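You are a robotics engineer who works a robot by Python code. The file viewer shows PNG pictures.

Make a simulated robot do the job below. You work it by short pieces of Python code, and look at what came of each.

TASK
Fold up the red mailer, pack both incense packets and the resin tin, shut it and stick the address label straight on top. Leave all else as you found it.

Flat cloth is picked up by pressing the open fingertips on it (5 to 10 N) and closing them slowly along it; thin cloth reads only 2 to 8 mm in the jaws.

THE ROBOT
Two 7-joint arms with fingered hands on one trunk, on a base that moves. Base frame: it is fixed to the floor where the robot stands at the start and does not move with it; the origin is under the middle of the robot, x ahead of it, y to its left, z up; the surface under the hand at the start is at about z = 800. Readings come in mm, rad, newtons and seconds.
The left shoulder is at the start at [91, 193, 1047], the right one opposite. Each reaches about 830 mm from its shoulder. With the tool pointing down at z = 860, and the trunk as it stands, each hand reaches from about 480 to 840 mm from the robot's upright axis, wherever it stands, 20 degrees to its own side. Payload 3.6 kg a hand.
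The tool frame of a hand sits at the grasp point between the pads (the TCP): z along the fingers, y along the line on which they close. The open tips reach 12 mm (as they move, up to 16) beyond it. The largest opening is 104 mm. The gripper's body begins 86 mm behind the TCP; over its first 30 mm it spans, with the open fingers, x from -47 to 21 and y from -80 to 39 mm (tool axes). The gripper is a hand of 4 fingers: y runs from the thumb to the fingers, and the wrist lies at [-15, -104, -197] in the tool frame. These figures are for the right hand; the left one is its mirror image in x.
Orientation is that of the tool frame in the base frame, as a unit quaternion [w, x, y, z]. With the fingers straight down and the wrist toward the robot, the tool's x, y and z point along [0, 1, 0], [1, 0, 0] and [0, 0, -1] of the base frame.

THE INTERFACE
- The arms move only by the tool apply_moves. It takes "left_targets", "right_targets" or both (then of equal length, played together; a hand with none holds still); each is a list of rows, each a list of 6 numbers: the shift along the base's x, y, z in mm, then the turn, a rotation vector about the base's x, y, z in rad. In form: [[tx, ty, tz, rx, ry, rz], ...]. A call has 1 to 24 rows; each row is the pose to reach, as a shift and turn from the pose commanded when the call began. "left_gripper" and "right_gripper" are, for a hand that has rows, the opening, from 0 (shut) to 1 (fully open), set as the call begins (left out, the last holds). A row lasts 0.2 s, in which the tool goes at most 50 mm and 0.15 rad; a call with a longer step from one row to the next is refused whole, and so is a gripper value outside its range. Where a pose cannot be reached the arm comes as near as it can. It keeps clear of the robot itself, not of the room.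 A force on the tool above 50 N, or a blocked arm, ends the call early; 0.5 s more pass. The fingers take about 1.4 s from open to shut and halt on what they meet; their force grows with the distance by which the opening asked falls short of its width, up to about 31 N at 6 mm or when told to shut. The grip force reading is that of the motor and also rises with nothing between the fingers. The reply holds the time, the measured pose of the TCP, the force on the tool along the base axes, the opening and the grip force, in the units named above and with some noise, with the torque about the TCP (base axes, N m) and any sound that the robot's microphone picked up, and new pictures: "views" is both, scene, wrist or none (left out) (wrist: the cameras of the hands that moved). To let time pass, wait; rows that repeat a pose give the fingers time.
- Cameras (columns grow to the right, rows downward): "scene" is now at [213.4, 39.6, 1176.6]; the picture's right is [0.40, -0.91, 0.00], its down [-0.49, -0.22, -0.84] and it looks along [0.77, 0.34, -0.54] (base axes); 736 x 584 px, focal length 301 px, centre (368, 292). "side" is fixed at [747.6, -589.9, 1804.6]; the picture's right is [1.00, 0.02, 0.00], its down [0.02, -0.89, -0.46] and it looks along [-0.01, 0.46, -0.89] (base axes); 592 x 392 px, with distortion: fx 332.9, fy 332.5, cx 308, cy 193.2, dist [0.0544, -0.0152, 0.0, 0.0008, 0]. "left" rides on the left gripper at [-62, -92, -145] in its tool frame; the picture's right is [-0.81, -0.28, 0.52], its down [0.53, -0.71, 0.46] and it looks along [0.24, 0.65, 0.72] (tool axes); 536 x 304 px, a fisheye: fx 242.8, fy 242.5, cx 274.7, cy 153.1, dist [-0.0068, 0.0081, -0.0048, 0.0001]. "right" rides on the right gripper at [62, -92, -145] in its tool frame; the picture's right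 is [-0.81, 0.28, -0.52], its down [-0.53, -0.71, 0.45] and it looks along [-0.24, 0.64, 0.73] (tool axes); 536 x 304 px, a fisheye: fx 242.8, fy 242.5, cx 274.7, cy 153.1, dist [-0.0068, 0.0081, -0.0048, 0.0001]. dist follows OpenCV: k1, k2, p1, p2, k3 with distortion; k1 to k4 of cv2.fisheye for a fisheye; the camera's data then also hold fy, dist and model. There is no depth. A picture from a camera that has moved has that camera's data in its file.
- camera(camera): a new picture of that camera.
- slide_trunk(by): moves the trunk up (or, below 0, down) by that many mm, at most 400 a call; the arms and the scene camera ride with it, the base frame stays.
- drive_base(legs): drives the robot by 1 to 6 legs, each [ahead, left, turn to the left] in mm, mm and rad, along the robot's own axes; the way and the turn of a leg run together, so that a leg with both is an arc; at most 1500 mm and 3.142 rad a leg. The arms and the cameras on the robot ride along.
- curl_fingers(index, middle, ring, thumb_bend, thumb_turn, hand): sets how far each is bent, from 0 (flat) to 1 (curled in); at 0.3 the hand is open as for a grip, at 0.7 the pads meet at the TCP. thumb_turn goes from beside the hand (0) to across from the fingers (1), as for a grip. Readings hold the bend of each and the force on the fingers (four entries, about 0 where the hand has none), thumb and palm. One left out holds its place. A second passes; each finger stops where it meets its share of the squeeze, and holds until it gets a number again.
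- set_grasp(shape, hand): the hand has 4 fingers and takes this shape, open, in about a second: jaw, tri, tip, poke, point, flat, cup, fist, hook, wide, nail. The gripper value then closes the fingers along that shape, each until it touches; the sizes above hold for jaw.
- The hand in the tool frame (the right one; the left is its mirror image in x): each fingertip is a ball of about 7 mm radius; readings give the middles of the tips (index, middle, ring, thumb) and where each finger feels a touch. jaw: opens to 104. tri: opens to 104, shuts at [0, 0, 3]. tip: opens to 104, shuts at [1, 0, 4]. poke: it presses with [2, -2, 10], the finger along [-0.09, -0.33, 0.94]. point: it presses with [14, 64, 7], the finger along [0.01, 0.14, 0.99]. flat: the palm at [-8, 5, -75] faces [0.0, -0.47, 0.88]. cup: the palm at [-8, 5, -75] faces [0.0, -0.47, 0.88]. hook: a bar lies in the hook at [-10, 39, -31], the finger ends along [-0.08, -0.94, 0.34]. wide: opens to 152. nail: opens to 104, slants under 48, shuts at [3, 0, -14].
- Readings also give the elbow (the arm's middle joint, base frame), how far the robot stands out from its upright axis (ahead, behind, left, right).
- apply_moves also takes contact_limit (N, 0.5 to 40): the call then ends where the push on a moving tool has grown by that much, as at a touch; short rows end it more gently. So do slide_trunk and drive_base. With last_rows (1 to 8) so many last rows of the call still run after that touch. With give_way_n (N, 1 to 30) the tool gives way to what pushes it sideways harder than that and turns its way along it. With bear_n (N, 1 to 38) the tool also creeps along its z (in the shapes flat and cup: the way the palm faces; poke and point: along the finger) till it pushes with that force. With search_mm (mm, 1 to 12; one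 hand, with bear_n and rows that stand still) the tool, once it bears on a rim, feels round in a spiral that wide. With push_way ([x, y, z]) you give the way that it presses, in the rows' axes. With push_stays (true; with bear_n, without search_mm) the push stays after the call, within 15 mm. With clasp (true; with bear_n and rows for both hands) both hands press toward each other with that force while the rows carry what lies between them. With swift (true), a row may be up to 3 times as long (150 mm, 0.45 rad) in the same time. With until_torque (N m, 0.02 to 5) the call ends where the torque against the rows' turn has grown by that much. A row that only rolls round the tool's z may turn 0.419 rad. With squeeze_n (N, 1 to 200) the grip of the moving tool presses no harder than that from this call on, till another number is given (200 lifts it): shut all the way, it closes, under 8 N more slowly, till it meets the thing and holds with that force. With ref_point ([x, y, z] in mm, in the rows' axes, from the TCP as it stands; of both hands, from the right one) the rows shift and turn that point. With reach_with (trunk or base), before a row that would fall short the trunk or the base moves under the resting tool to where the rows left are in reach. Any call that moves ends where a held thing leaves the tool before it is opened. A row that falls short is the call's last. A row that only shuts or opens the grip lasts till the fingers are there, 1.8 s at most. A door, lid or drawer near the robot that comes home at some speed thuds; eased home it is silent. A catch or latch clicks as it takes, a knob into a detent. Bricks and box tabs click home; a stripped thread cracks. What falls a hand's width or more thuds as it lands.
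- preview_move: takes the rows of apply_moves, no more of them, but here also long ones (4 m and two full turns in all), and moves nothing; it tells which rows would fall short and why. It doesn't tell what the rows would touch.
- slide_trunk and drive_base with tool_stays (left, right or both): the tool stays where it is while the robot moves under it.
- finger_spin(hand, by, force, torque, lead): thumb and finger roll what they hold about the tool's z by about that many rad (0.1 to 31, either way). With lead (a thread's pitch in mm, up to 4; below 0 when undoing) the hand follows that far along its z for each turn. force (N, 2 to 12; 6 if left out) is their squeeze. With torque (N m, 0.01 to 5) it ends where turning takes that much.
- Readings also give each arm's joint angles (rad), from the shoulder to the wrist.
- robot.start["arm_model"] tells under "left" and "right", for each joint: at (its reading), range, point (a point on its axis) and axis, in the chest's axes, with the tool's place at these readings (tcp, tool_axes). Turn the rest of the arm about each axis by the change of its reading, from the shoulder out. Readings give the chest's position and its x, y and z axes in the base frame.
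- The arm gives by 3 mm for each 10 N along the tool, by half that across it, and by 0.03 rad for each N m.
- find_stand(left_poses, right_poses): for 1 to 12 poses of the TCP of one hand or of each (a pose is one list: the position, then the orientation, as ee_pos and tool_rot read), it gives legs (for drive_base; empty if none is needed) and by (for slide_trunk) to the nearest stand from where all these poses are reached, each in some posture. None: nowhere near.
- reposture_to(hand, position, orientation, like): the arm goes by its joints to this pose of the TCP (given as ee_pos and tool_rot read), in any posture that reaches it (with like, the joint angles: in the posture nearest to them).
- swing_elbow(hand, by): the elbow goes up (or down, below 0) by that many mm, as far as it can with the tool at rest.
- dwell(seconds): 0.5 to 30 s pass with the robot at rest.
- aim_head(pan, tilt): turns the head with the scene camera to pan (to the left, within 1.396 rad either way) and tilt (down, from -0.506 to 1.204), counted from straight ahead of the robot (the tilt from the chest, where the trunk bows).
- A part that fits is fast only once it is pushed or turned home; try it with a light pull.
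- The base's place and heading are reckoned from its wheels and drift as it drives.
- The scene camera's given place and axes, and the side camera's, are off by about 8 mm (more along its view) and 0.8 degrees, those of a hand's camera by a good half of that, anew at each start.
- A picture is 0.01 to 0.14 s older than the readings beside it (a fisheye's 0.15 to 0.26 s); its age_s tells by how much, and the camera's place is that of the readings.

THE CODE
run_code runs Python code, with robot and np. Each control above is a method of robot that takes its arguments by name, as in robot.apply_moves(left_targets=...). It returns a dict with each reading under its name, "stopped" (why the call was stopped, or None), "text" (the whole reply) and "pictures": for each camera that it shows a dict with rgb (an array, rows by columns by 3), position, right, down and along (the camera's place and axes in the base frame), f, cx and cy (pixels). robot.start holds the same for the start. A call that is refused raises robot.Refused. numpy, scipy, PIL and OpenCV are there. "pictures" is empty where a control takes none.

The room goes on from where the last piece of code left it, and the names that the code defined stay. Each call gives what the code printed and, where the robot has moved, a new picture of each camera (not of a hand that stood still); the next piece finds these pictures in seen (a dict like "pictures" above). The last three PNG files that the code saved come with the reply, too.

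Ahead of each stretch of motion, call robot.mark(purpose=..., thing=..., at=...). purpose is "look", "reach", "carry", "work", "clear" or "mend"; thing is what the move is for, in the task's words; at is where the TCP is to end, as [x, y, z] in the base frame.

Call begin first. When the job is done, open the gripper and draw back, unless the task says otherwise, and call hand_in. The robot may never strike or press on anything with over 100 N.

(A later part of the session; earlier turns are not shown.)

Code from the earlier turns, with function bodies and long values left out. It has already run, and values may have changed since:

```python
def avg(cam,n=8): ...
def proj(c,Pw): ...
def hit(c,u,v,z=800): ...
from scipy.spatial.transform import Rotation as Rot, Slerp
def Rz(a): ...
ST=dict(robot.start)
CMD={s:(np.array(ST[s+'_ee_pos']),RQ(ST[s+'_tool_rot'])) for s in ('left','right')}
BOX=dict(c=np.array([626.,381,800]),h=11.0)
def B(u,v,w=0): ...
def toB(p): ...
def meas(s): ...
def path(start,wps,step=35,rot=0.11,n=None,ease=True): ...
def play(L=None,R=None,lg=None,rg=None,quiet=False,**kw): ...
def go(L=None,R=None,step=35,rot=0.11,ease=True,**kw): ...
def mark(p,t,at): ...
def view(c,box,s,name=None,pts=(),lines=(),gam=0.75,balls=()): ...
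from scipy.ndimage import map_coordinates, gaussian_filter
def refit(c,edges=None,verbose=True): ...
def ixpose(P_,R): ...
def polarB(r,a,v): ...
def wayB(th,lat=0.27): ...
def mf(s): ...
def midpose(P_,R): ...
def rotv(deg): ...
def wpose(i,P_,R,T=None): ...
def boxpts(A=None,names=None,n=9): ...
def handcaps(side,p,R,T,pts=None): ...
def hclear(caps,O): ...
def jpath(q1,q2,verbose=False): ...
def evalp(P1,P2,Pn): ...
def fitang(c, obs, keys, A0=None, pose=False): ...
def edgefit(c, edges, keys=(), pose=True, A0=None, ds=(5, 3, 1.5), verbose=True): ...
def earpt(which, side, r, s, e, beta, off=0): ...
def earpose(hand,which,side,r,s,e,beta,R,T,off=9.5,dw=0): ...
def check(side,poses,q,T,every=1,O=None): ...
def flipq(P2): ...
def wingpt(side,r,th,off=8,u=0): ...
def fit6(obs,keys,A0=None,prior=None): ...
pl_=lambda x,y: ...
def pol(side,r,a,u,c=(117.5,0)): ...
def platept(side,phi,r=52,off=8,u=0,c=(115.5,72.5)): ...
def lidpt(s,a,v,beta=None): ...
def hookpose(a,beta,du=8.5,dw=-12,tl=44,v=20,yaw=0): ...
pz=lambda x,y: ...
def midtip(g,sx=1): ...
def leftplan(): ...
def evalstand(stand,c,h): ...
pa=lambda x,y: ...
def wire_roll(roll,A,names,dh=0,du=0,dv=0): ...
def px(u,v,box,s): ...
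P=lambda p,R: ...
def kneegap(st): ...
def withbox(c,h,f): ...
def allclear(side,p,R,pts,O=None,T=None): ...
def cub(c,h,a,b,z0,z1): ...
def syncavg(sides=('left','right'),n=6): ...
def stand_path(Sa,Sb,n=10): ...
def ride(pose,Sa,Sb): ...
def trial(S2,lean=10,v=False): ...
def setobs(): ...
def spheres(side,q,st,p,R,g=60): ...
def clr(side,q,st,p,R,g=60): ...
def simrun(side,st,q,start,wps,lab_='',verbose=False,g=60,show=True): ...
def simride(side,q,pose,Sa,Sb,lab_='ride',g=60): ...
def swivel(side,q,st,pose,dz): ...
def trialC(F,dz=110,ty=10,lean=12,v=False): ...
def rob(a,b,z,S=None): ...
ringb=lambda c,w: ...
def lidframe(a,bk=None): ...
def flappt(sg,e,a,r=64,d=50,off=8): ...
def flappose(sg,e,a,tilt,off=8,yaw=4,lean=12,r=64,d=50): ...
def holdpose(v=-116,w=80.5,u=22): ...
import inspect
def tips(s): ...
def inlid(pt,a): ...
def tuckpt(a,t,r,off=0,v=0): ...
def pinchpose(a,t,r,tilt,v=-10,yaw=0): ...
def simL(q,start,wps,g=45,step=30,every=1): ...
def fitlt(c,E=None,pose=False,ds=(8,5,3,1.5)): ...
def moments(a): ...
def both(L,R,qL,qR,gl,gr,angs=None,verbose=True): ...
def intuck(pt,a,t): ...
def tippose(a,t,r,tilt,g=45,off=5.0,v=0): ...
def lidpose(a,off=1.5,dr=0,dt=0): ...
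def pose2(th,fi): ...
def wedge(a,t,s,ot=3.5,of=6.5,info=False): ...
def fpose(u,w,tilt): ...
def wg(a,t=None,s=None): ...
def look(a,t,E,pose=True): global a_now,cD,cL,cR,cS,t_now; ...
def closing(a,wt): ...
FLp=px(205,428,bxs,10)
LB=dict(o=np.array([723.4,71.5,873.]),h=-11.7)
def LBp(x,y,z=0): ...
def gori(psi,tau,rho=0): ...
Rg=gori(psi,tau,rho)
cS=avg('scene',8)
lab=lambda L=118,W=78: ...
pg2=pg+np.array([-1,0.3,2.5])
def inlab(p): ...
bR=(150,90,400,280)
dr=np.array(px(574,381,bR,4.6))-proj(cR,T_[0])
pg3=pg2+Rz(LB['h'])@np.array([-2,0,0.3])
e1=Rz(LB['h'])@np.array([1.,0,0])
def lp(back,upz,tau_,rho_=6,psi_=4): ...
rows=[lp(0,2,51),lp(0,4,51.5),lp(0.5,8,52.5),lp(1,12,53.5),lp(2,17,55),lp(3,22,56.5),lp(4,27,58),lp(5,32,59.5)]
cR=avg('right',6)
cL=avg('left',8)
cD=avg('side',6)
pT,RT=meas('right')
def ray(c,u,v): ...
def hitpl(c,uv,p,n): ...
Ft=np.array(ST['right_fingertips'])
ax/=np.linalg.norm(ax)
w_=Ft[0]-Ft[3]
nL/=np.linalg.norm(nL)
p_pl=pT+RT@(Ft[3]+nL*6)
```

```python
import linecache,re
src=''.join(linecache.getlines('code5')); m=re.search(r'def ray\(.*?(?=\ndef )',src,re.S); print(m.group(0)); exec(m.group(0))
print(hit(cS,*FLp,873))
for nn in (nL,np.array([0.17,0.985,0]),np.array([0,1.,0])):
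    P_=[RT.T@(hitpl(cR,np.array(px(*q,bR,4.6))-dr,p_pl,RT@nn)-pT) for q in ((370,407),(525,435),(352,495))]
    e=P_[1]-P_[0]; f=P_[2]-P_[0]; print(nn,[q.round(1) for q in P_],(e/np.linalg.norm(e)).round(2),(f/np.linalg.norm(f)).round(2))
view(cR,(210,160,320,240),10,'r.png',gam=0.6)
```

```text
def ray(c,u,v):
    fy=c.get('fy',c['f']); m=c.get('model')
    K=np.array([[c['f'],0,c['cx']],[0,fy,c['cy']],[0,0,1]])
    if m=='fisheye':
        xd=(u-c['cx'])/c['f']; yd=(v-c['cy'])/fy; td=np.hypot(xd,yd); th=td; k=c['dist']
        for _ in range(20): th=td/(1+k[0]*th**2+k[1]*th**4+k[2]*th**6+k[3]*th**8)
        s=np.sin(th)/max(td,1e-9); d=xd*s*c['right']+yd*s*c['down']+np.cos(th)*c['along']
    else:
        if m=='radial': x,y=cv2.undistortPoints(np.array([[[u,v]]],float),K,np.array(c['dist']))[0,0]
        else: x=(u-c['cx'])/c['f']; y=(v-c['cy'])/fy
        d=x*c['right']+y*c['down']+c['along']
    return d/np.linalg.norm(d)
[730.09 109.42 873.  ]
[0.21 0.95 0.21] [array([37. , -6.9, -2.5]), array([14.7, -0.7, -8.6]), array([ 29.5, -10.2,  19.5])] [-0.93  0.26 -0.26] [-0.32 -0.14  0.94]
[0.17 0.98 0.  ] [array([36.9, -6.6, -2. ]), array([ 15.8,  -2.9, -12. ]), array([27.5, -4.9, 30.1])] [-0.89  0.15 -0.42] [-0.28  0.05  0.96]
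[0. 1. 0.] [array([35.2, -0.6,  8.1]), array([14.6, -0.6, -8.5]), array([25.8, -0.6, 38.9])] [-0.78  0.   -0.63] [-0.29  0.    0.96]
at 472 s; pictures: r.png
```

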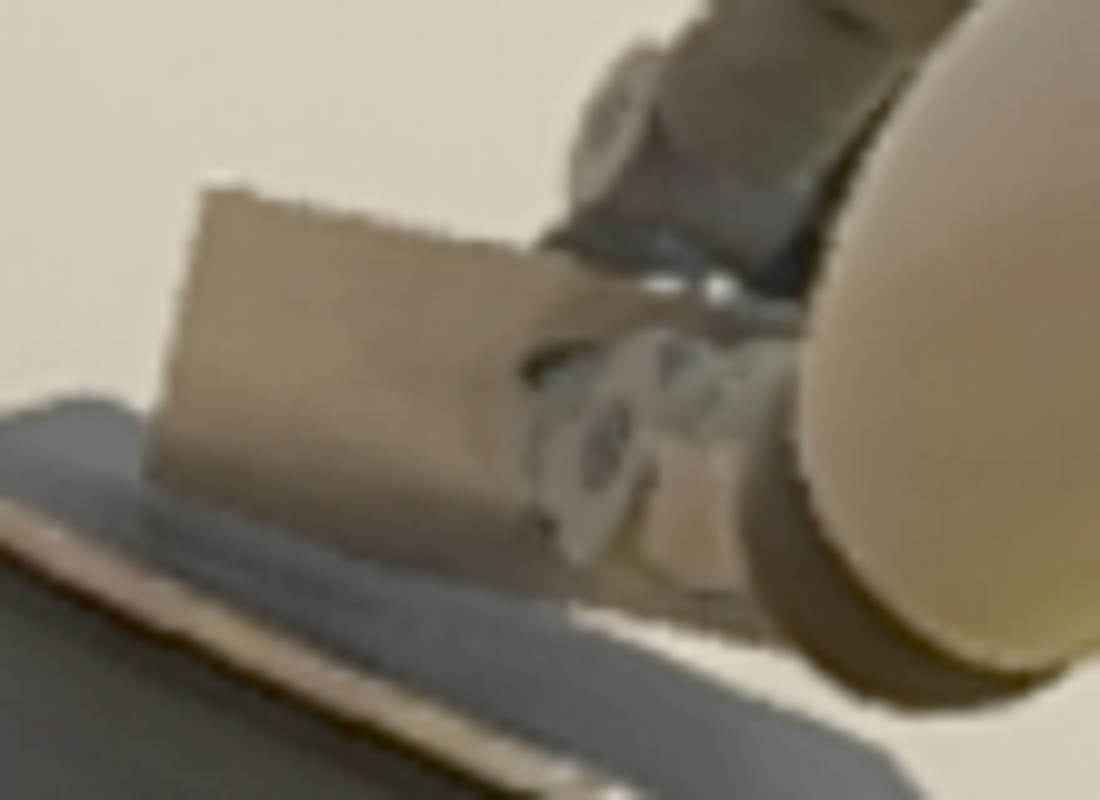

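```python
edgefit(cS,[('lid',3,0,0.05,0.95),('base',0,1,0.05,0.95),('oL',2,1,0.05,0.95),('oL',0,1),('oR',0,1),('oR',1,2,0.6,0.95)],keys=(),pose=True,ds=(3,1.5))
def frame(f,c):
    f=np.array(f,float); f/=np.linalg.norm(f); c=np.array(c,float); c-=f*(c@f); c/=np.linalg.norm(c); return np.c_[f,c,np.cross(f,c)]
LT=frame((-0.31,-0.08,0.95),(0.92,-0.23,0.31)); LO=np.array([1,2,-14.5])
print('now',(RT@LT).round(2))
def lpose(u,v,w,inc,yaw=0,roll=0):
    # (u,v,w): middle of the label's near edge
    R=Rz(BOX['h']+yaw)@Rot.from_euler('x',roll,degrees=True).as_matrix()@Rot.from_euler('y',inc,degrees=True).as_matrix()@LT.T
    return (B(u,v,w)-R@LO,R)
setobs(); qL=np.array(ST['left_joint angles']); qR=np.array(ST['right_joint angles'])
for inc in (20,28,35):
    hv=lpose(-48,-15,170,inc)
    wC=[(CMD['right'][0]+[-14,3,38],gori(6,64,9)),(B(45,-150,172),lpose(0,0,0,inc,-12)[1]),hv]
    print(inc,'z',(Rz(BOX['h']).T@hv[1][:,2]).round(2),'x',(Rz(BOX['h']).T@hv[1][:,0]).round(2))
    q=simrun('right',ST,qR,CMD['right'],wC,'carry',g=2)
    for w_ in (110,100): simrun('right',ST,q,hv,[lpose(-50,-15,w_,inc)],f'   low {w_}',g=2)
```

```text
box [557.07 245.12 802.  ] 14.07 {} [0.75 0.69 0.73 0.58 0.54 0.77]
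now [[ 0.79  0.06  0.61]
 [-0.2   0.97  0.16]
 [-0.58 -0.25  0.78]]
20 z [ 0.94  0.28 -0.19] x [-0.22  0.93  0.29]
carry True 10 {'card': 40, 'blk': 43, 'hd': 375, 'armbox': 31, 'handbox': 30, 'tab': 27, 'wall': 393, 'lim': 36} q [ 1.6  0.3 -1.5  2.  -1.  -1.6  1.7] el [ 444. -138.  888.]
   low 110 True 2 {'card': 75, 'blk': 207, 'hd': 383, 'armbox': 67, 'handbox': -5, 'tab': 19, 'wall': 393, 'lim': 36} q [ 1.5  0.3 -1.6  1.9 -1.1 -1.6  1.9] el [ 429. -143.  865.]
   low 100 True 3 {'card': 75, 'blk': 206, 'hd': 381, 'armbox': 66, 'handbox': -5, 'tab': 16, 'wall': 393, 'lim': 36} q [ 1.5  0.3 -1.6  1.9 -1.1 -1.6  1.9] el [ 426. -143.  862.]
28 z [ 0.9   0.28 -0.32] x [-0.18  0.93  0.32]
carry True 10 {'card': 40, 'blk': 43, 'hd': 371, 'armbox': 47, 'handbox': 30, 'tab': 30, 'wall': 394, 'lim': 31} q [ 1.6  0.3 -1.5  2.1 -0.8 -1.7  1.7] el [ 447. -133.  896.]
   low 110 True 2 {'card': 76, 'blk': 208, 'hd': 378, 'armbox': 72, 'handbox': 1, 'tab': 24, 'wall': 394, 'lim': 32} q [ 1.6  0.3 -1.6  2.  -0.9 -1.7  1.8] el [ 433. -141.  872.]
   low 100 True 3 {'card': 76, 'blk': 206, 'hd': 376, 'armbox': 72, 'handbox': 0, 'tab': 24, 'wall': 394, 'lim': 32} q [ 1.5  0.3 -1.6  1.9 -0.9 -1.7  1.8] el [ 431. -142.  868.]
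35 z [ 0.86  0.28 -0.42] x [-0.14  0.93  0.34]
carry True 10 {'card': 40, 'blk': 43, 'hd': 369, 'armbox': 47, 'handbox': 30, 'tab': 35, 'wall': 394, 'lim': 26} q [ 1.7  0.2 -1.5  2.1 -0.7 -1.7  1.7] el [ 451. -128.  904.]
   low 110 True 2 {'card': 76, 'blk': 208, 'hd': 374, 'armbox': 77, 'handbox': 7, 'tab': 24, 'wall': 394, 'lim': 28} q [ 1.6  0.3 -1.6  2.  -0.8 -1.7  1.8] el [ 438. -138.  879.]
   low 100 True 3 {'card': 76, 'blk': 207, 'hd': 372, 'armbox': 75, 'handbox': 0, 'tab': 24, 'wall': 394, 'lim': 28} q [ 1.6  0.3 -1.6  2.  -0.8 -1.7  1.8] el [ 435. -139.  875.]
at 472 s; pictures: none, as the robot has not moved
```

```python
cS=avg('scene',12); cL=avg('left',8)
bS=(232,222,422,346); view(cS,bS,6,'s.png',gam=0.55)
bL2=(255,70,465,304); view(cL,bL2,5,'l.png',gam=0.6)
```

```text
at 472 s; pictures: s.png, l.png
```

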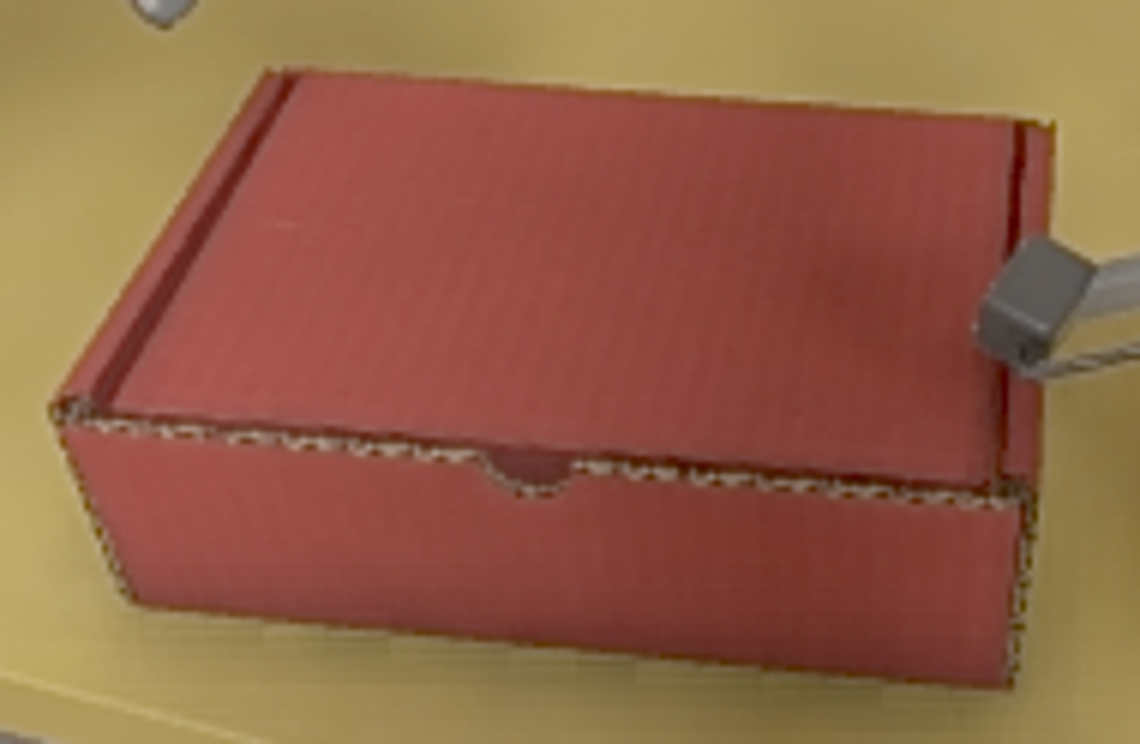

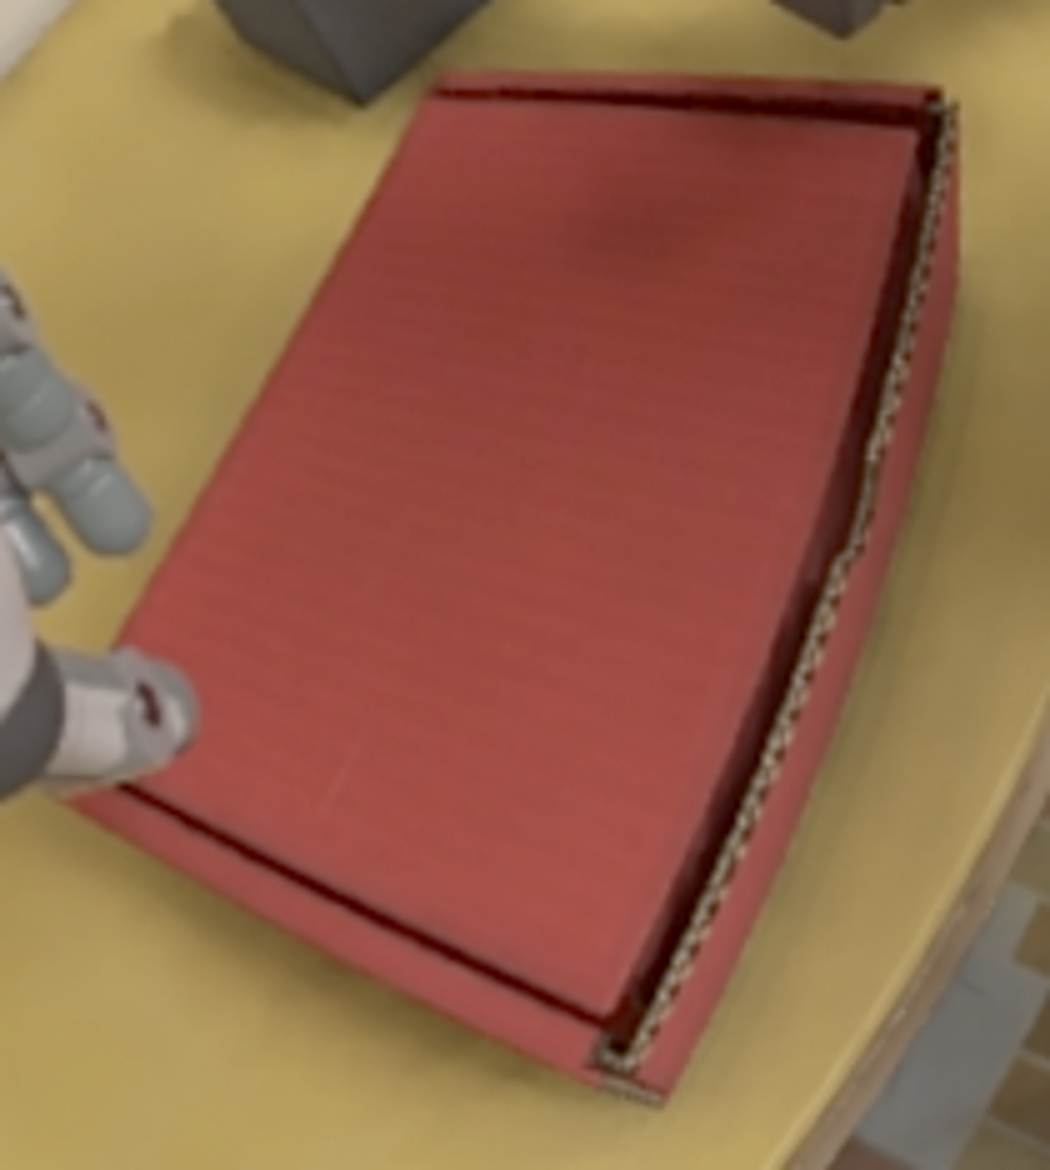

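```python
def hd(a,b): return np.degrees(np.arctan2(b[1]-a[1],b[0]-a[0])).round(1),np.linalg.norm((b-a)[:2]).round(1)
S_={k:hit(cS,*px(*q,bS,6),z) for k,q,z in (('BL',(300,72),873),('BR',(1012,120),873),('FL',(112,405),870),('FR',(992,484),870),('bFL',(135,603),800),('bFR',(1012,687),800))}
print({k:v.round(1) for k,v in S_.items()})
print('left',hd(S_['FL'],S_['BL']),'right',hd(S_['FR'],S_['BR']),'back',hd(S_['BR'],S_['BL']),'front',hd(S_['FR'],S_['FL']),'bottom',hd(S_['bFR'],S_['bFL']))
print('centre',np.mean([S_[k] for k in('BL','BR','FL','FR')],0))
L_={k:hit(cL,*px(*q,bL2,5),z) for k,q,z in (('BR',(425,99),873),('FR',(917,130),870),('FL',(608,1016),870),('Lm',(135,783),873),('Bm',(120,645),873))}
print({k:v.round(1) for k,v in L_.items()})
print('left',hd(L_['FL'],L_['Lm']),'right',hd(L_['FR'],L_['BR']),'back',hd(L_['BR'],L_['Bm']),'front',hd(L_['FR'],L_['FL']))
```

```text
{'BL': array([603.2, 369.4, 873. ]), 'BR': array([657.8, 163.8, 873. ]), 'FL': array([463.1, 330.3, 870. ]), 'FR': array([516.4, 124.2, 870. ]), 'bFL': array([456.9, 340.7, 800. ]), 'bFR': array([516.8, 114.2, 800. ])}
left (np.float64(15.6), np.float64(145.4)) right (np.float64(15.6), np.float64(146.8)) back (np.float64(104.9), np.float64(212.8)) front (np.float64(104.5), np.float64(212.8)) bottom (np.float64(104.8), np.float64(234.3))
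centre [560.14 246.93 871.5 ]
{'BR': array([661. , 159.4, 873. ]), 'FR': array([522.6, 123.9, 870. ]), 'FL': array([469.4, 321.8, 870. ]), 'Lm': array([581.1, 351.3, 873. ]), 'Bm': array([612.6, 331.6, 873. ])}
left (np.float64(14.8), np.float64(115.5)) right (np.float64(14.4), np.float64(142.9)) back (np.float64(105.7), np.float64(178.9)) front (np.float64(105.0), np.float64(205.0))
at 472 s; pictures: none, as the robot has not moved
```

```python
BOX['c']=np.array([556.6,245.5,802.]); BOX['h']=15.1; setobs()
wC=[(CMD['right'][0]+[-14,3,36],gori(5,64,12)),lpose(62,-170,188,26,-16)]
simrun('right',ST,qR,CMD['right'],wC,'carry',g=2)
r=go(R=wC,step=18,rot=0.08)
cR=avg('right',6); cL=avg('left',8); cD=avg('side',6); cS=avg('scene',6)
view(cR,(150,110,400,300),4.6,'r.png',gam=0.6,balls=tips('right'))
view(cL,(220,0,480,140),4.5,'l.png',gam=0.65)
view(cD,(235,70,365,185),8,'sd.png',gam=0.7)
```

```text
carry True 4 {'card': 41, 'blk': 41, 'hd': 476, 'armbox': 44, 'handbox': 29, 'tab': 55, 'wall': 483, 'lim': 44} q [ 1.7  0.6 -1.4  2.  -0.7 -1.6  1.8] el [ 462. -231.  928.]
  >> right joints allow a turn about the tool's z of: [2.618, -2.269]
 right: t=473.8 p=[675.2 102.5 983.1] box=[  77.3 -169.   181.1] err=[ 1.6  1.5 -0.6] 0.004 F=[-0.1, -0.2, 0.3] gap=2.1 g=10.1 ff=[4.5, 2.0, 0.1, 0.0, 6.2, 0.0]
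     q=[1.707, 0.59, -1.375, 1.962, -0.716, -1.564, 1.831] elbow=[461.2, -231.2, 930.2]
     right_touch [[6.0, -1.2, 3.0], [-10.6, 0.5, 1.5], None, [0.8, -0.8, 2.0]]
at 474 s; pictures: scene, right, side, r.png, l.png, sd.png
```

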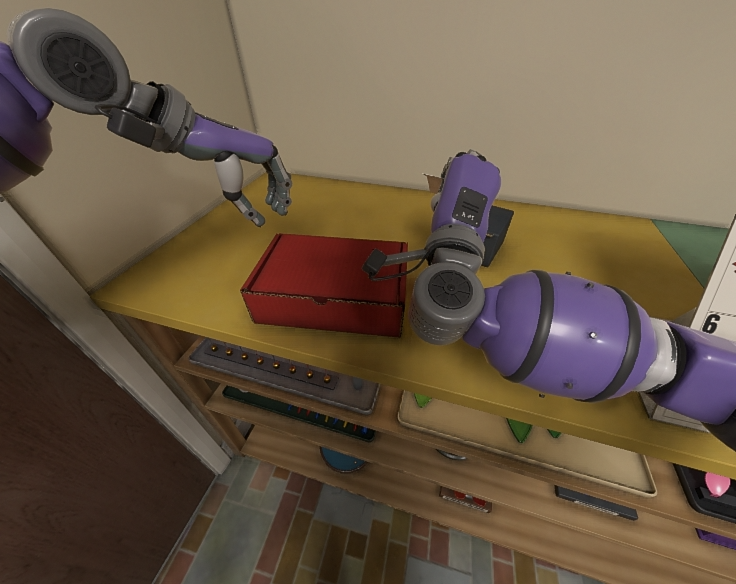

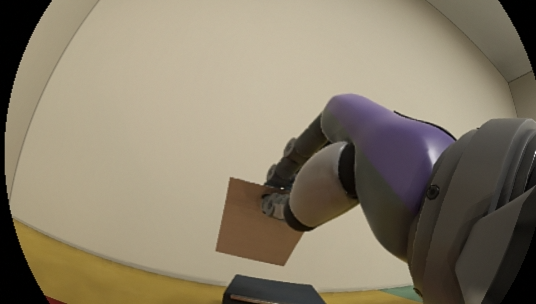

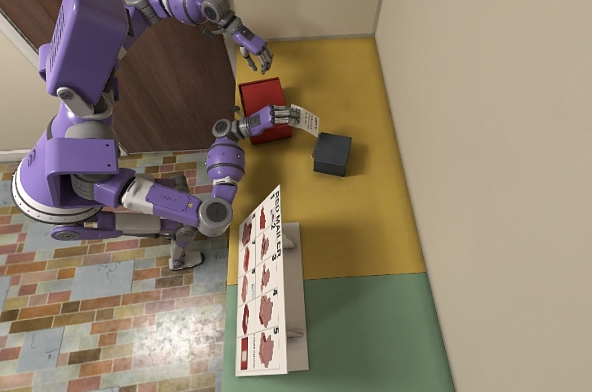

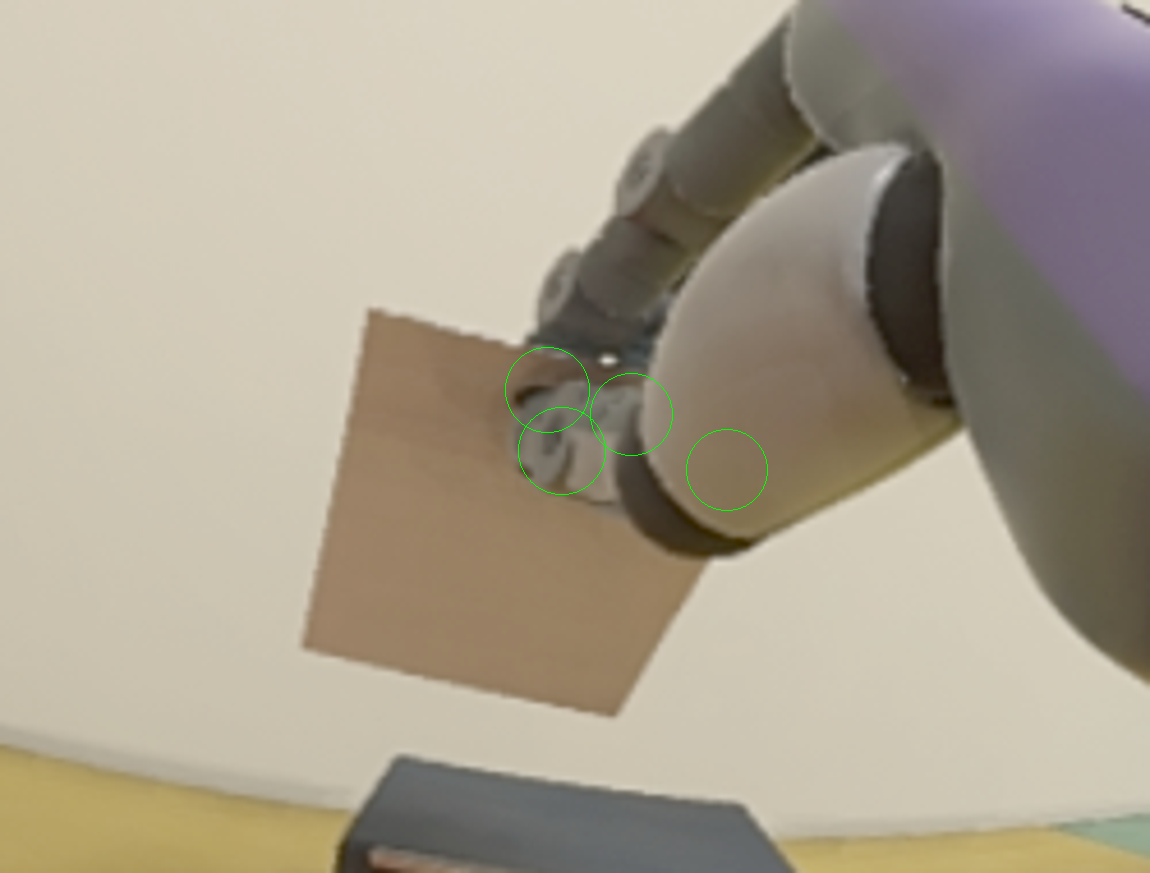

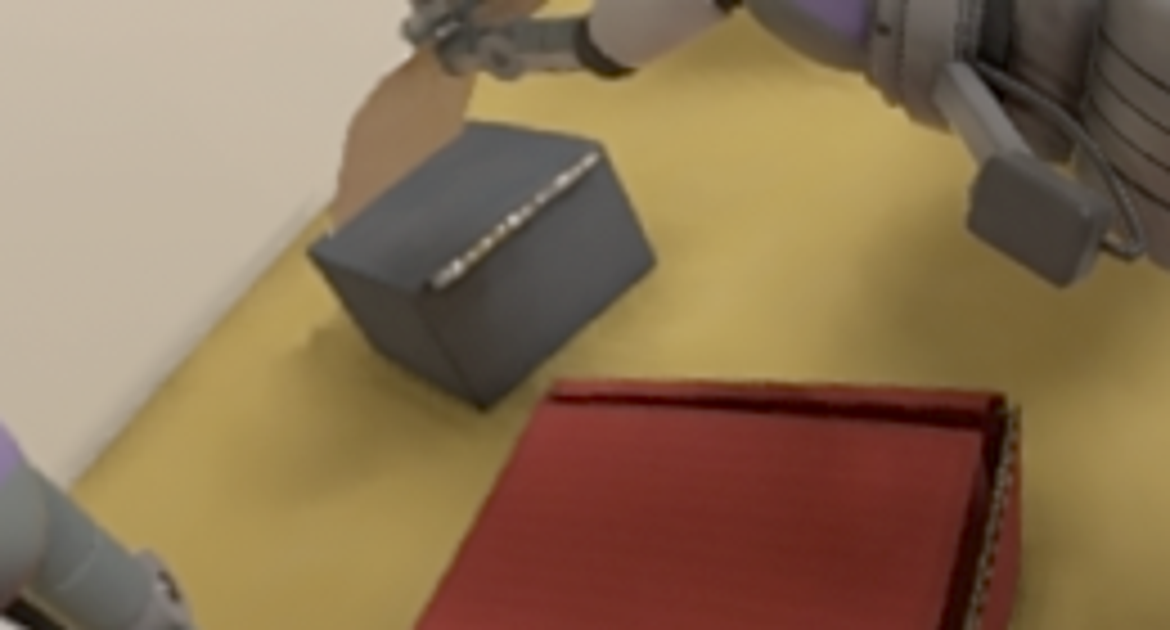

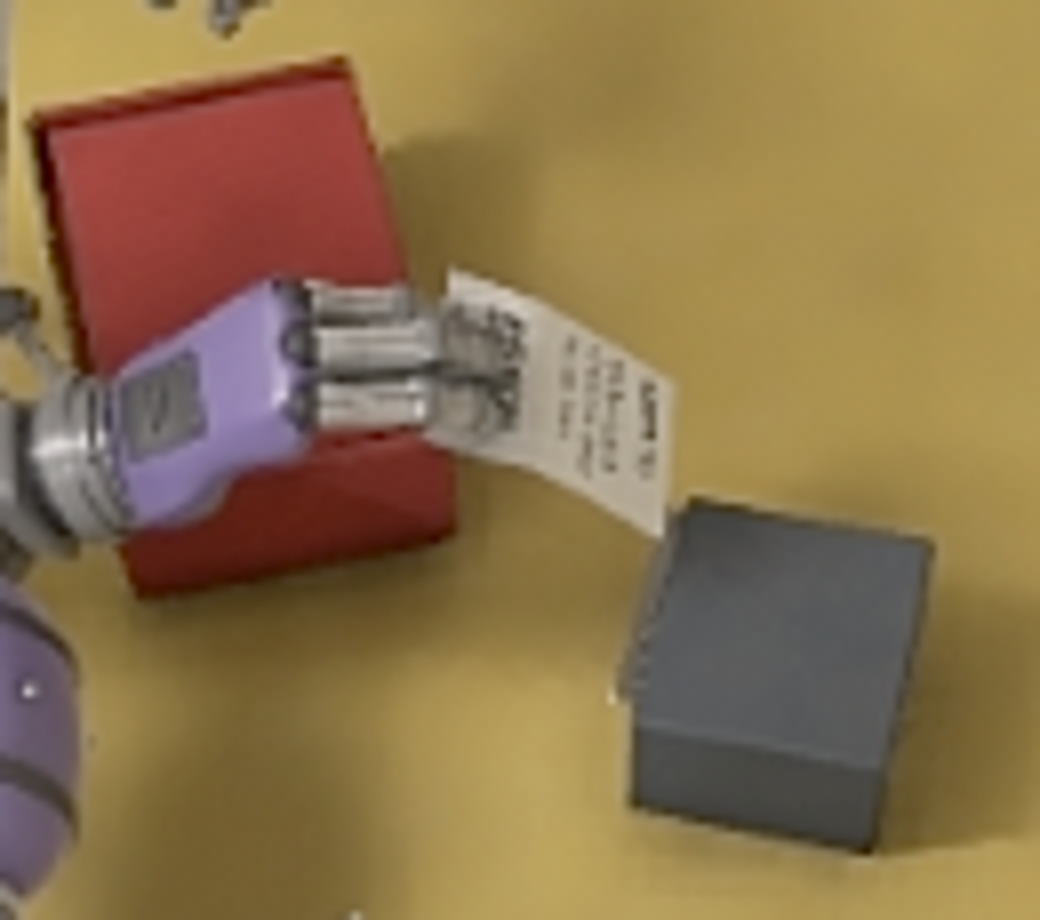

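```python
from scipy.optimize import least_squares
bR=(150,110,400,300); bL=(220,0,480,140); bD=(235,70,365,185)
# biases from known points
dD=np.mean([np.array(px(*q,bD,8))-proj(cD,B(*P_)) for q,P_ in (((345,58),(77,117.5,73)),((33,116),(-77,117.5,73)),((140,598),(-77,-117.5,-2)),((455,533),(77,-117.5,-2)))],0); print('side bias',dD)
dLs=[np.array(px(*q,bL,4.5))-proj(cL,P_) for q,P_ in (((548,402),B(77,-106,71)),((981,432),B(-69,-106,68)),((485,410),np.array([769.4,123.6,800])),((655,265),np.array([745.5,6.9,800])))]; print(np.round(dLs,1)); dl=np.mean(dLs,0)
obs={'NL':[(cR,np.array(px(369,309,bR,4.6))-dr),(cD,np.array(px(452,268,bD,8))-dD),(cS,None)],
     'FL':[(cR,np.array(px(303,648,bR,4.6))-dr),(cL,np.array(px(328,235,bL,4.5))-dl),(cD,np.array(px(677,383,bD,8))-dD)],
     'FR':[(cR,np.array(px(615,716,bR,4.6))-dr),(cL,np.array(px(465,125,bL,4.5))-dl),(cD,np.array(px(660,537,bD,8))-dD)]}
C_={}
for k,o in obs.items():
    o=[x for x in o if x[1] is not None]
    res=least_squares(lambda P_:np.concatenate([proj(c,P_)-uv for c,uv in o]),meas('right')[0]+[20,0,-20]); C_[k]=res.x; print(k,res.x.round(1),res.fun.round(1))
d=C_['FL']-C_['FR']; print('far edge',d.round(1),np.linalg.norm(d),'heading',np.degrees(np.arctan2(d[1],d[0]))-90,'roll',np.degrees(np.arcsin(d[2]/np.linalg.norm(d))))
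e=C_['FL']-C_['NL']; print('left chord',e.round(1),np.linalg.norm(e),'heading',np.degrees(np.arctan2(e[1],e[0])),'dot',e@d/np.linalg.norm(d)/np.linalg.norm(e))
pT,RT=meas('right'); print('model near-left',(pT+RT@(LO+LT[:,1]*38)).round(1),(RT@LT).round(2))
```

```text
side bias [ 3.93 -2.41]
[[ 2.2 -2.6]
 [-3.6 -1.9]
 [ 0.9 -3.4]
 [-1.3 -1.1]]
NL [667.4 139.4 992.3] [-0.1 -0.1  0.   0.5]
FL [756.7 140.1 925.8] [-1.5  1.8 -0.8 -3.6 -0.2  0.2]
FR [749.1  67.2 921.6] [-0.2  1.4 -1.2 -2.  -0.7 -0.5]
far edge [ 7.6 72.9  4.2] 73.40946811577278 heading -5.950327069458481 roll 3.2476119588049235
left chord [ 89.4   0.7 -66.5] 111.40175093233235 heading 0.45851712205312245 dot 0.05556331829447735
model near-left [662.9 137.  989.5] [[ 0.9   0.01  0.44]
 [-0.01  1.   -0.01]
 [-0.44  0.    0.9 ]]
at 474 s; pictures: none, as the robot has not moved
```

```python
qR=np.array(ST['right_joint angles'])
wC=[lpose(10,-75,175,26,-4,-1),lpose(-30,-16,153,26,1,-1)]
pr=path(CMD['right'],wC,step=26,rot=0.08)
_=both([CMD['left']]*len(pr),pr,qL,qR,20,2)
r=play(R=pr)
cR=avg('right',6); cL=avg('left',8); cD=avg('side',8); cS=avg('scene',6)
bR=(150,110,400,304); bL=(260,40,480,304); bD=(225,65,315,155)
view(cR,bR,4.6,'r.png',gam=0.6)
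view(cL,bL,4.2,'l.png',gam=0.65)
view(cD,bD,11,'sd.png',gam=0.7)
```

```text
0 True True arm 153 L [  8.  85. 150.] [64, 170, 66, 242, 75] R [  69. -156.  181.] [54, 114, 43, 56, 57, 44]
1 True True arm 151 L [  8.  85. 150.] [64, 170, 66, 242, 75] R [  61. -140.  180.] [55, 120, 40, 51, 55, 44]
2 True True arm 152 L [  8.  85. 150.] [64, 170, 66, 242, 75] R [  51. -121.  178.] [54, 128, 39, 48, 52, 44]
3 True True arm 134 L [  8.  85. 150.] [64, 170, 66, 242, 75] R [ 38. -99. 174.] [53, 137, 40, 48, 48, 44]
4 True True arm 111 L [  8.  85. 150.] [64, 170, 66, 242, 75] R [ 25. -76. 169.] [54, 151, 44, 43, 45, 45]
5 True True arm 92 L [  8.  85. 150.] [64, 170, 66, 242, 75] R [ 12. -55. 164.] [57, 166, 49, 38, 40, 44]
6 True True arm 79 L [  8.  85. 150.] [64, 170, 66, 242, 75] R [  1. -38. 158.] [61, 180, 53, 30, 36, 43]
7 True True arm 71 L [  8.  85. 150.] [64, 170, 66, 242, 75] R [ -9. -24. 152.] [65, 192, 57, 23, 33, 42]
8 True True arm 65 L [  8.  85. 150.] [64, 170, 66, 242, 75] R [-17. -12. 147.] [69, 203, 61, 20, 31, 41]
  >> right joints allow a turn about the tool's z of: [1.92, -2.443]
 right: t=476.1 p=[545.2 231.4 948.4] box=[-14.7 -10.6 146.4] err=[ 2.1  2.2 -0.3] 0.005 F=[-0.5, 0.2, -0.2] gap=0.0 g=9.7 ff=[4.9, 2.3, 0.0, 0.1, 6.5, 0.1]
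     q=[1.641, 0.307, -1.527, 1.991, -0.848, -1.581, 1.782] elbow=[448.8, -146.8, 894.2]
     right_touch [[6.3, -2.4, 2.9], [-11.3, 0.1, 2.5], None, [1.4, -1.5, 3.5]]
at 476 s; pictures: scene, right, side, r.png, l.png, sd.png
```

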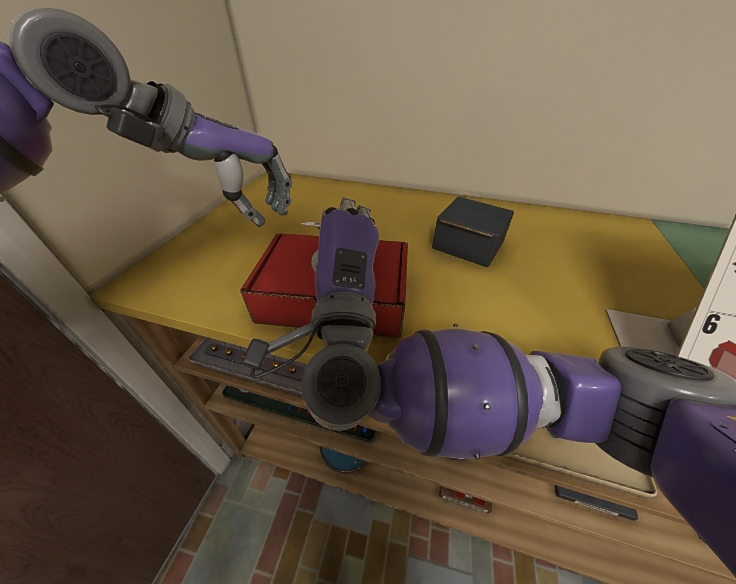

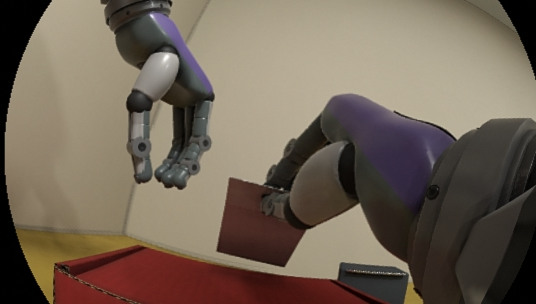

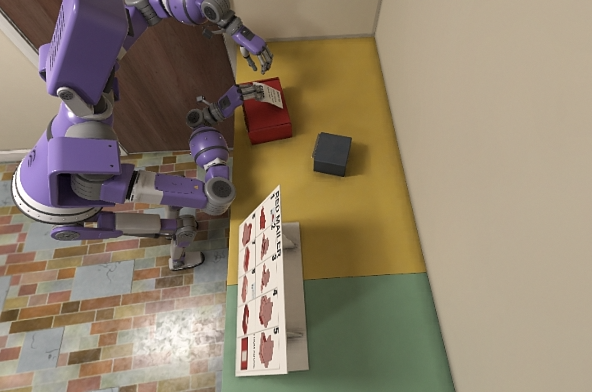

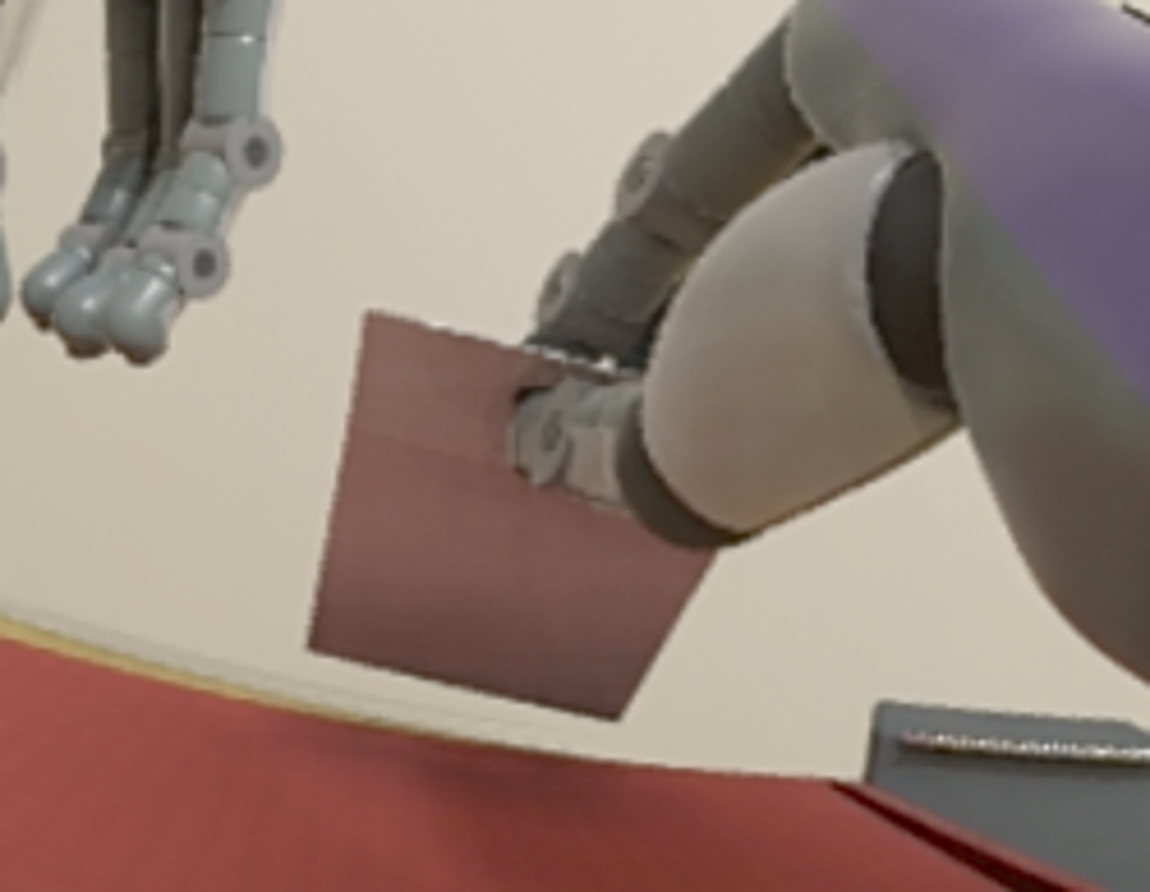

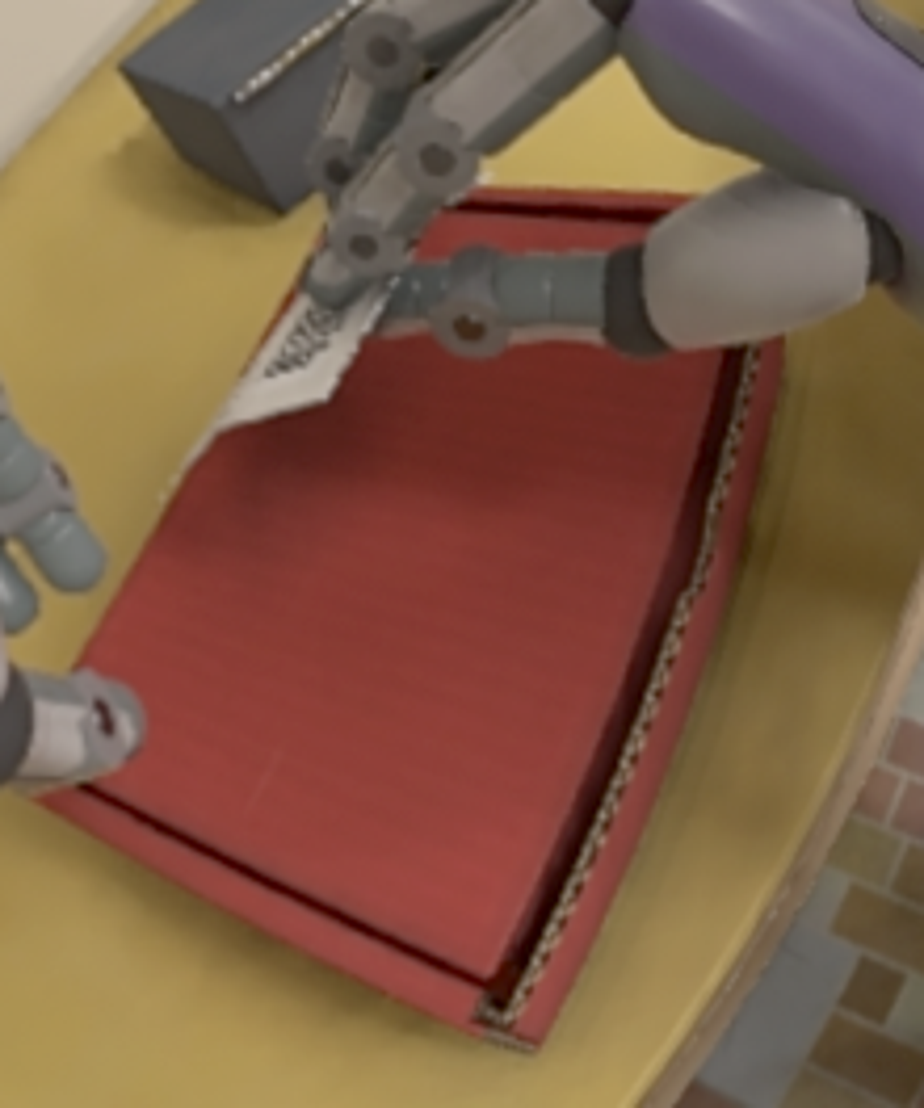

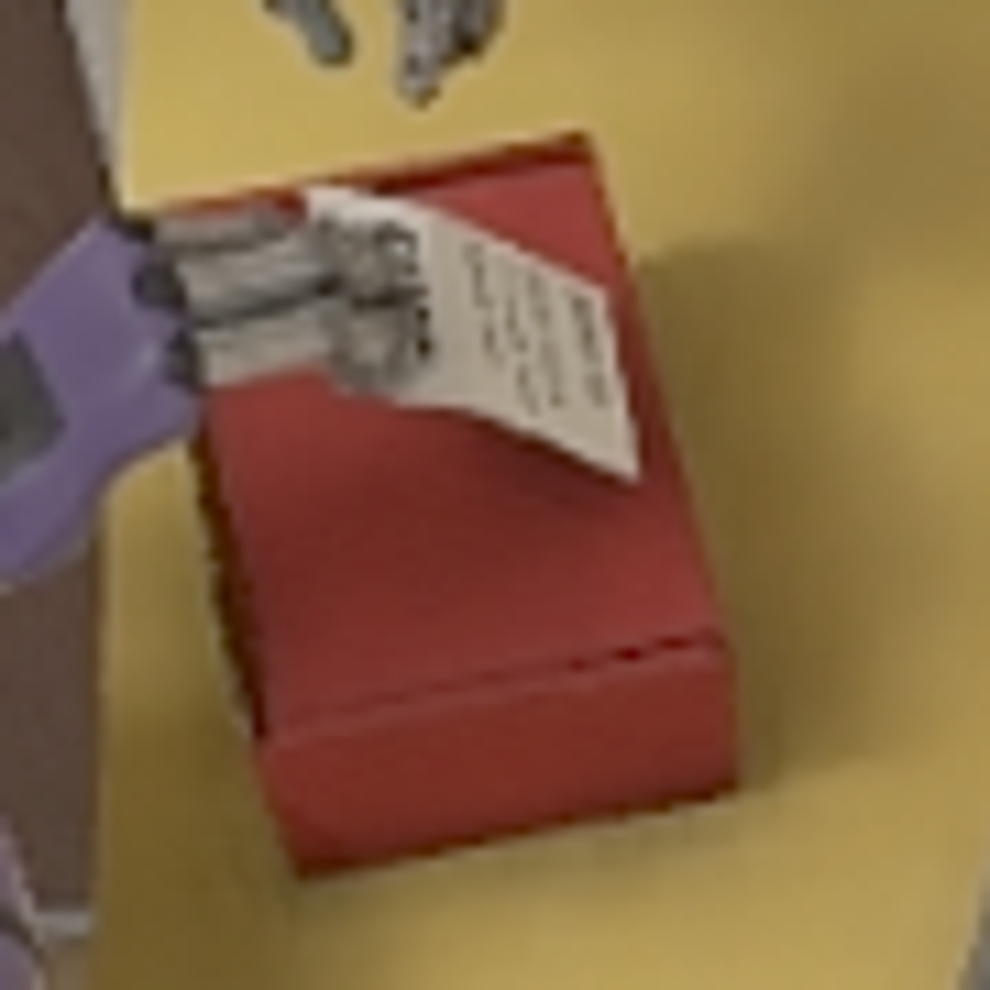

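```python
def bias(c,bx_,s,pairs): 
    d=np.array([np.array(px(*q,bx_,s))-proj(c,P_) for q,P_ in pairs]); print(d.round(1).tolist()); return d.mean(0)
dD=bias(cD,bD,11,(((588,133),B(77,117.5,73)),((728,630),B(77,-109,72)),((298,878),B(-77,-117.5,-2)),((738,790),B(77,-117.5,-2))))
dl=bias(cL,bL,4.2,(((490,977),B(-69,106,68)),((82,783),B(50,106,71))))
dr2=bias(cR,bR,4.6,(((833,781),B(77,-106,71)),))
bSs=(290,195,400,260)
obs={'NL':[(cR,np.array(px(367,310,bR,4.6))-dr),(cD,np.array(px(305,186,bD,11))-dD),(cL,np.array(px(330,401,bL,4.2))-dl)],
     'FL':[(cR,np.array(px(308,648,bR,4.6))-dr),(cL,np.array(px(160,500,bL,4.2))-dl),(cD,np.array(px(605,289,bD,11))-dD)],
     'FR':[(cR,np.array(px(620,720,bR,4.6))-dr),(cD,np.array(px(639,484,bD,11))-dD)],
     'NR':[(cL,np.array(px(492,172,bL,4.2))-dl)]}
def model(x):
    R=Rz(BOX['h']+x[3])@Rot.from_euler('x',x[4],degrees=True).as_matrix(); o=B(*x[:3]); W=x[7]
    return {'NL':o+R@[0,W/2,0],'NR':o+R@[0,-W/2,0],'FL':o+R@[x[5],W/2,-x[6]],'FR':o+R@[x[5],-W/2,-x[6]]}
def fitlab(obs,x0):
    f=lambda x:np.concatenate([proj(c,model(x)[k])-uv for k,o in obs.items() for c,uv in o]+[[(x[7]-76)/2]])
    r_=least_squares(f,x0); print('near mid',r_.x[:3].round(1),'yaw,roll',r_.x[3:5].round(1),'reach,drop,W',r_.x[5:].round(1),'res',r_.fun.round(1)); return r_.x
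xl=fitlab(obs,[-30,-16,153,0,0,88,67,76]); print({k:toB(v).round(0) for k,v in model(xl).items()})
for k in('FL','FR'):
    print(k,toB(least_squares(lambda P_:np.concatenate([proj(c,P_)-uv for c,uv in obs[k]]),B(50,0,90)).x).round(1))
```

```text
[[3.8, -1.7], [3.7, -2.9], [4.2, -3.3], [3.0, -3.0]]
[[0.7, -12.7], [1.6, -8.6]]
[[2.1, -0.4]]
near mid [-25.5  -4.8 147.1] yaw,roll [-5.3  6.3] reach,drop,W [82.9 61.  70.4] res [-3.9  3.1  0.2 -0.1 -0.4 -1.6 -1.3 -0.6 -0.3 -4.3 -1.6 -0.6 -3.   2.7 -2.4 -2.1  1.7 -5.1 -2.8]
{'NL': array([-22.,  30., 151.]), 'NR': array([-29., -40., 143.]), 'FL': array([61., 29., 90.]), 'FR': array([ 54., -41.,  83.])}
FL [61.7 29.8 88.1]
FR [ 62.9 -46.   84.2]
at 476 s; pictures: none, as the robot has not moved
```

```python
cD=avg('side',24)
def edgeline(c,a,b,ch,n=14,half=2.5,tr=(0.12,0.88)):
    im=ch(c['rgb'].astype(float)); a=np.array(a,float); b=np.array(b,float); tg=(b-a)/np.linalg.norm(b-a); nr=np.array([tg[1],-tg[0]]); P_=[]
    for t in np.linspace(*tr,n):
        s=np.linspace(-half,half,41); q=a+(b-a)*t+s[:,None]*nr; v=map_coordinates(im,[q[:,1],q[:,0]],order=3)
        g=np.abs(np.gradient(v))**2; P_.append(a+(b-a)*t+nr*(g@s/g.sum()))
    return np.array(P_)
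lum=lambda im:im[...,1]
def linehd(c,P_,z):
    Q=np.array([toB(hit(c,*p,z)) for p in P_])[:,:2]; m=Q.mean(0); d=np.linalg.svd(Q-m)[2][0]
    ang=(np.degrees(np.arctan2(d[1],d[0]))+45)%90-45; return round(ang,2),m.round(1)
Pf=edgeline(cD,px(605,289,bD,11),px(639,484,bD,11),lum,half=1.8)
Pb=edgeline(cD,px(592,145,bD,11),px(728,630,bD,11),lum,half=2,n=30)
Pl=edgeline(cD,px(400,170,bD,11),px(585,133,bD,11),lum,half=2)
print('label far',linehd(cD,Pf-dD,888),'lid back',linehd(cD,Pb-dD,874),'left wall',linehd(cD,Pl-dD,875))
# right camera alone + side camera
obs2={k:[o for o in v if o[0] is not cL] for k,v in obs.items()}; obs2.pop('NR')
xl=fitlab(obs2,[-30,-16,153,0,0,88,67,76]); print({k:toB(v).round(0) for k,v in model(xl).items()})
view(cD,bD,11,'sd.png',gam=0.7)
```

```text
label far (np.float64(-1.81), array([ 63.2, -13.5])) lid back (np.float64(0.11), array([76.6, -3.4])) left wall (np.float64(2.93), array([ 42.9, 112.1]))
near mid [-24.8  -9.5 151.1] yaw,roll [-2.6  3.8] reach,drop,W [89.9 64.6 74.7] res [ 0.   0.  -0.  -0.1 -0.3  0.   0.1 -0.5  0.7  0.5  0.4 -1.6 -0.6]
{'NL': array([-23.,  28., 154.]), 'NR': array([-27., -47., 149.]), 'FL': array([67., 28., 89.]), 'FR': array([ 63., -46.,  84.])}
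at 476 s; pictures: sd.png
```

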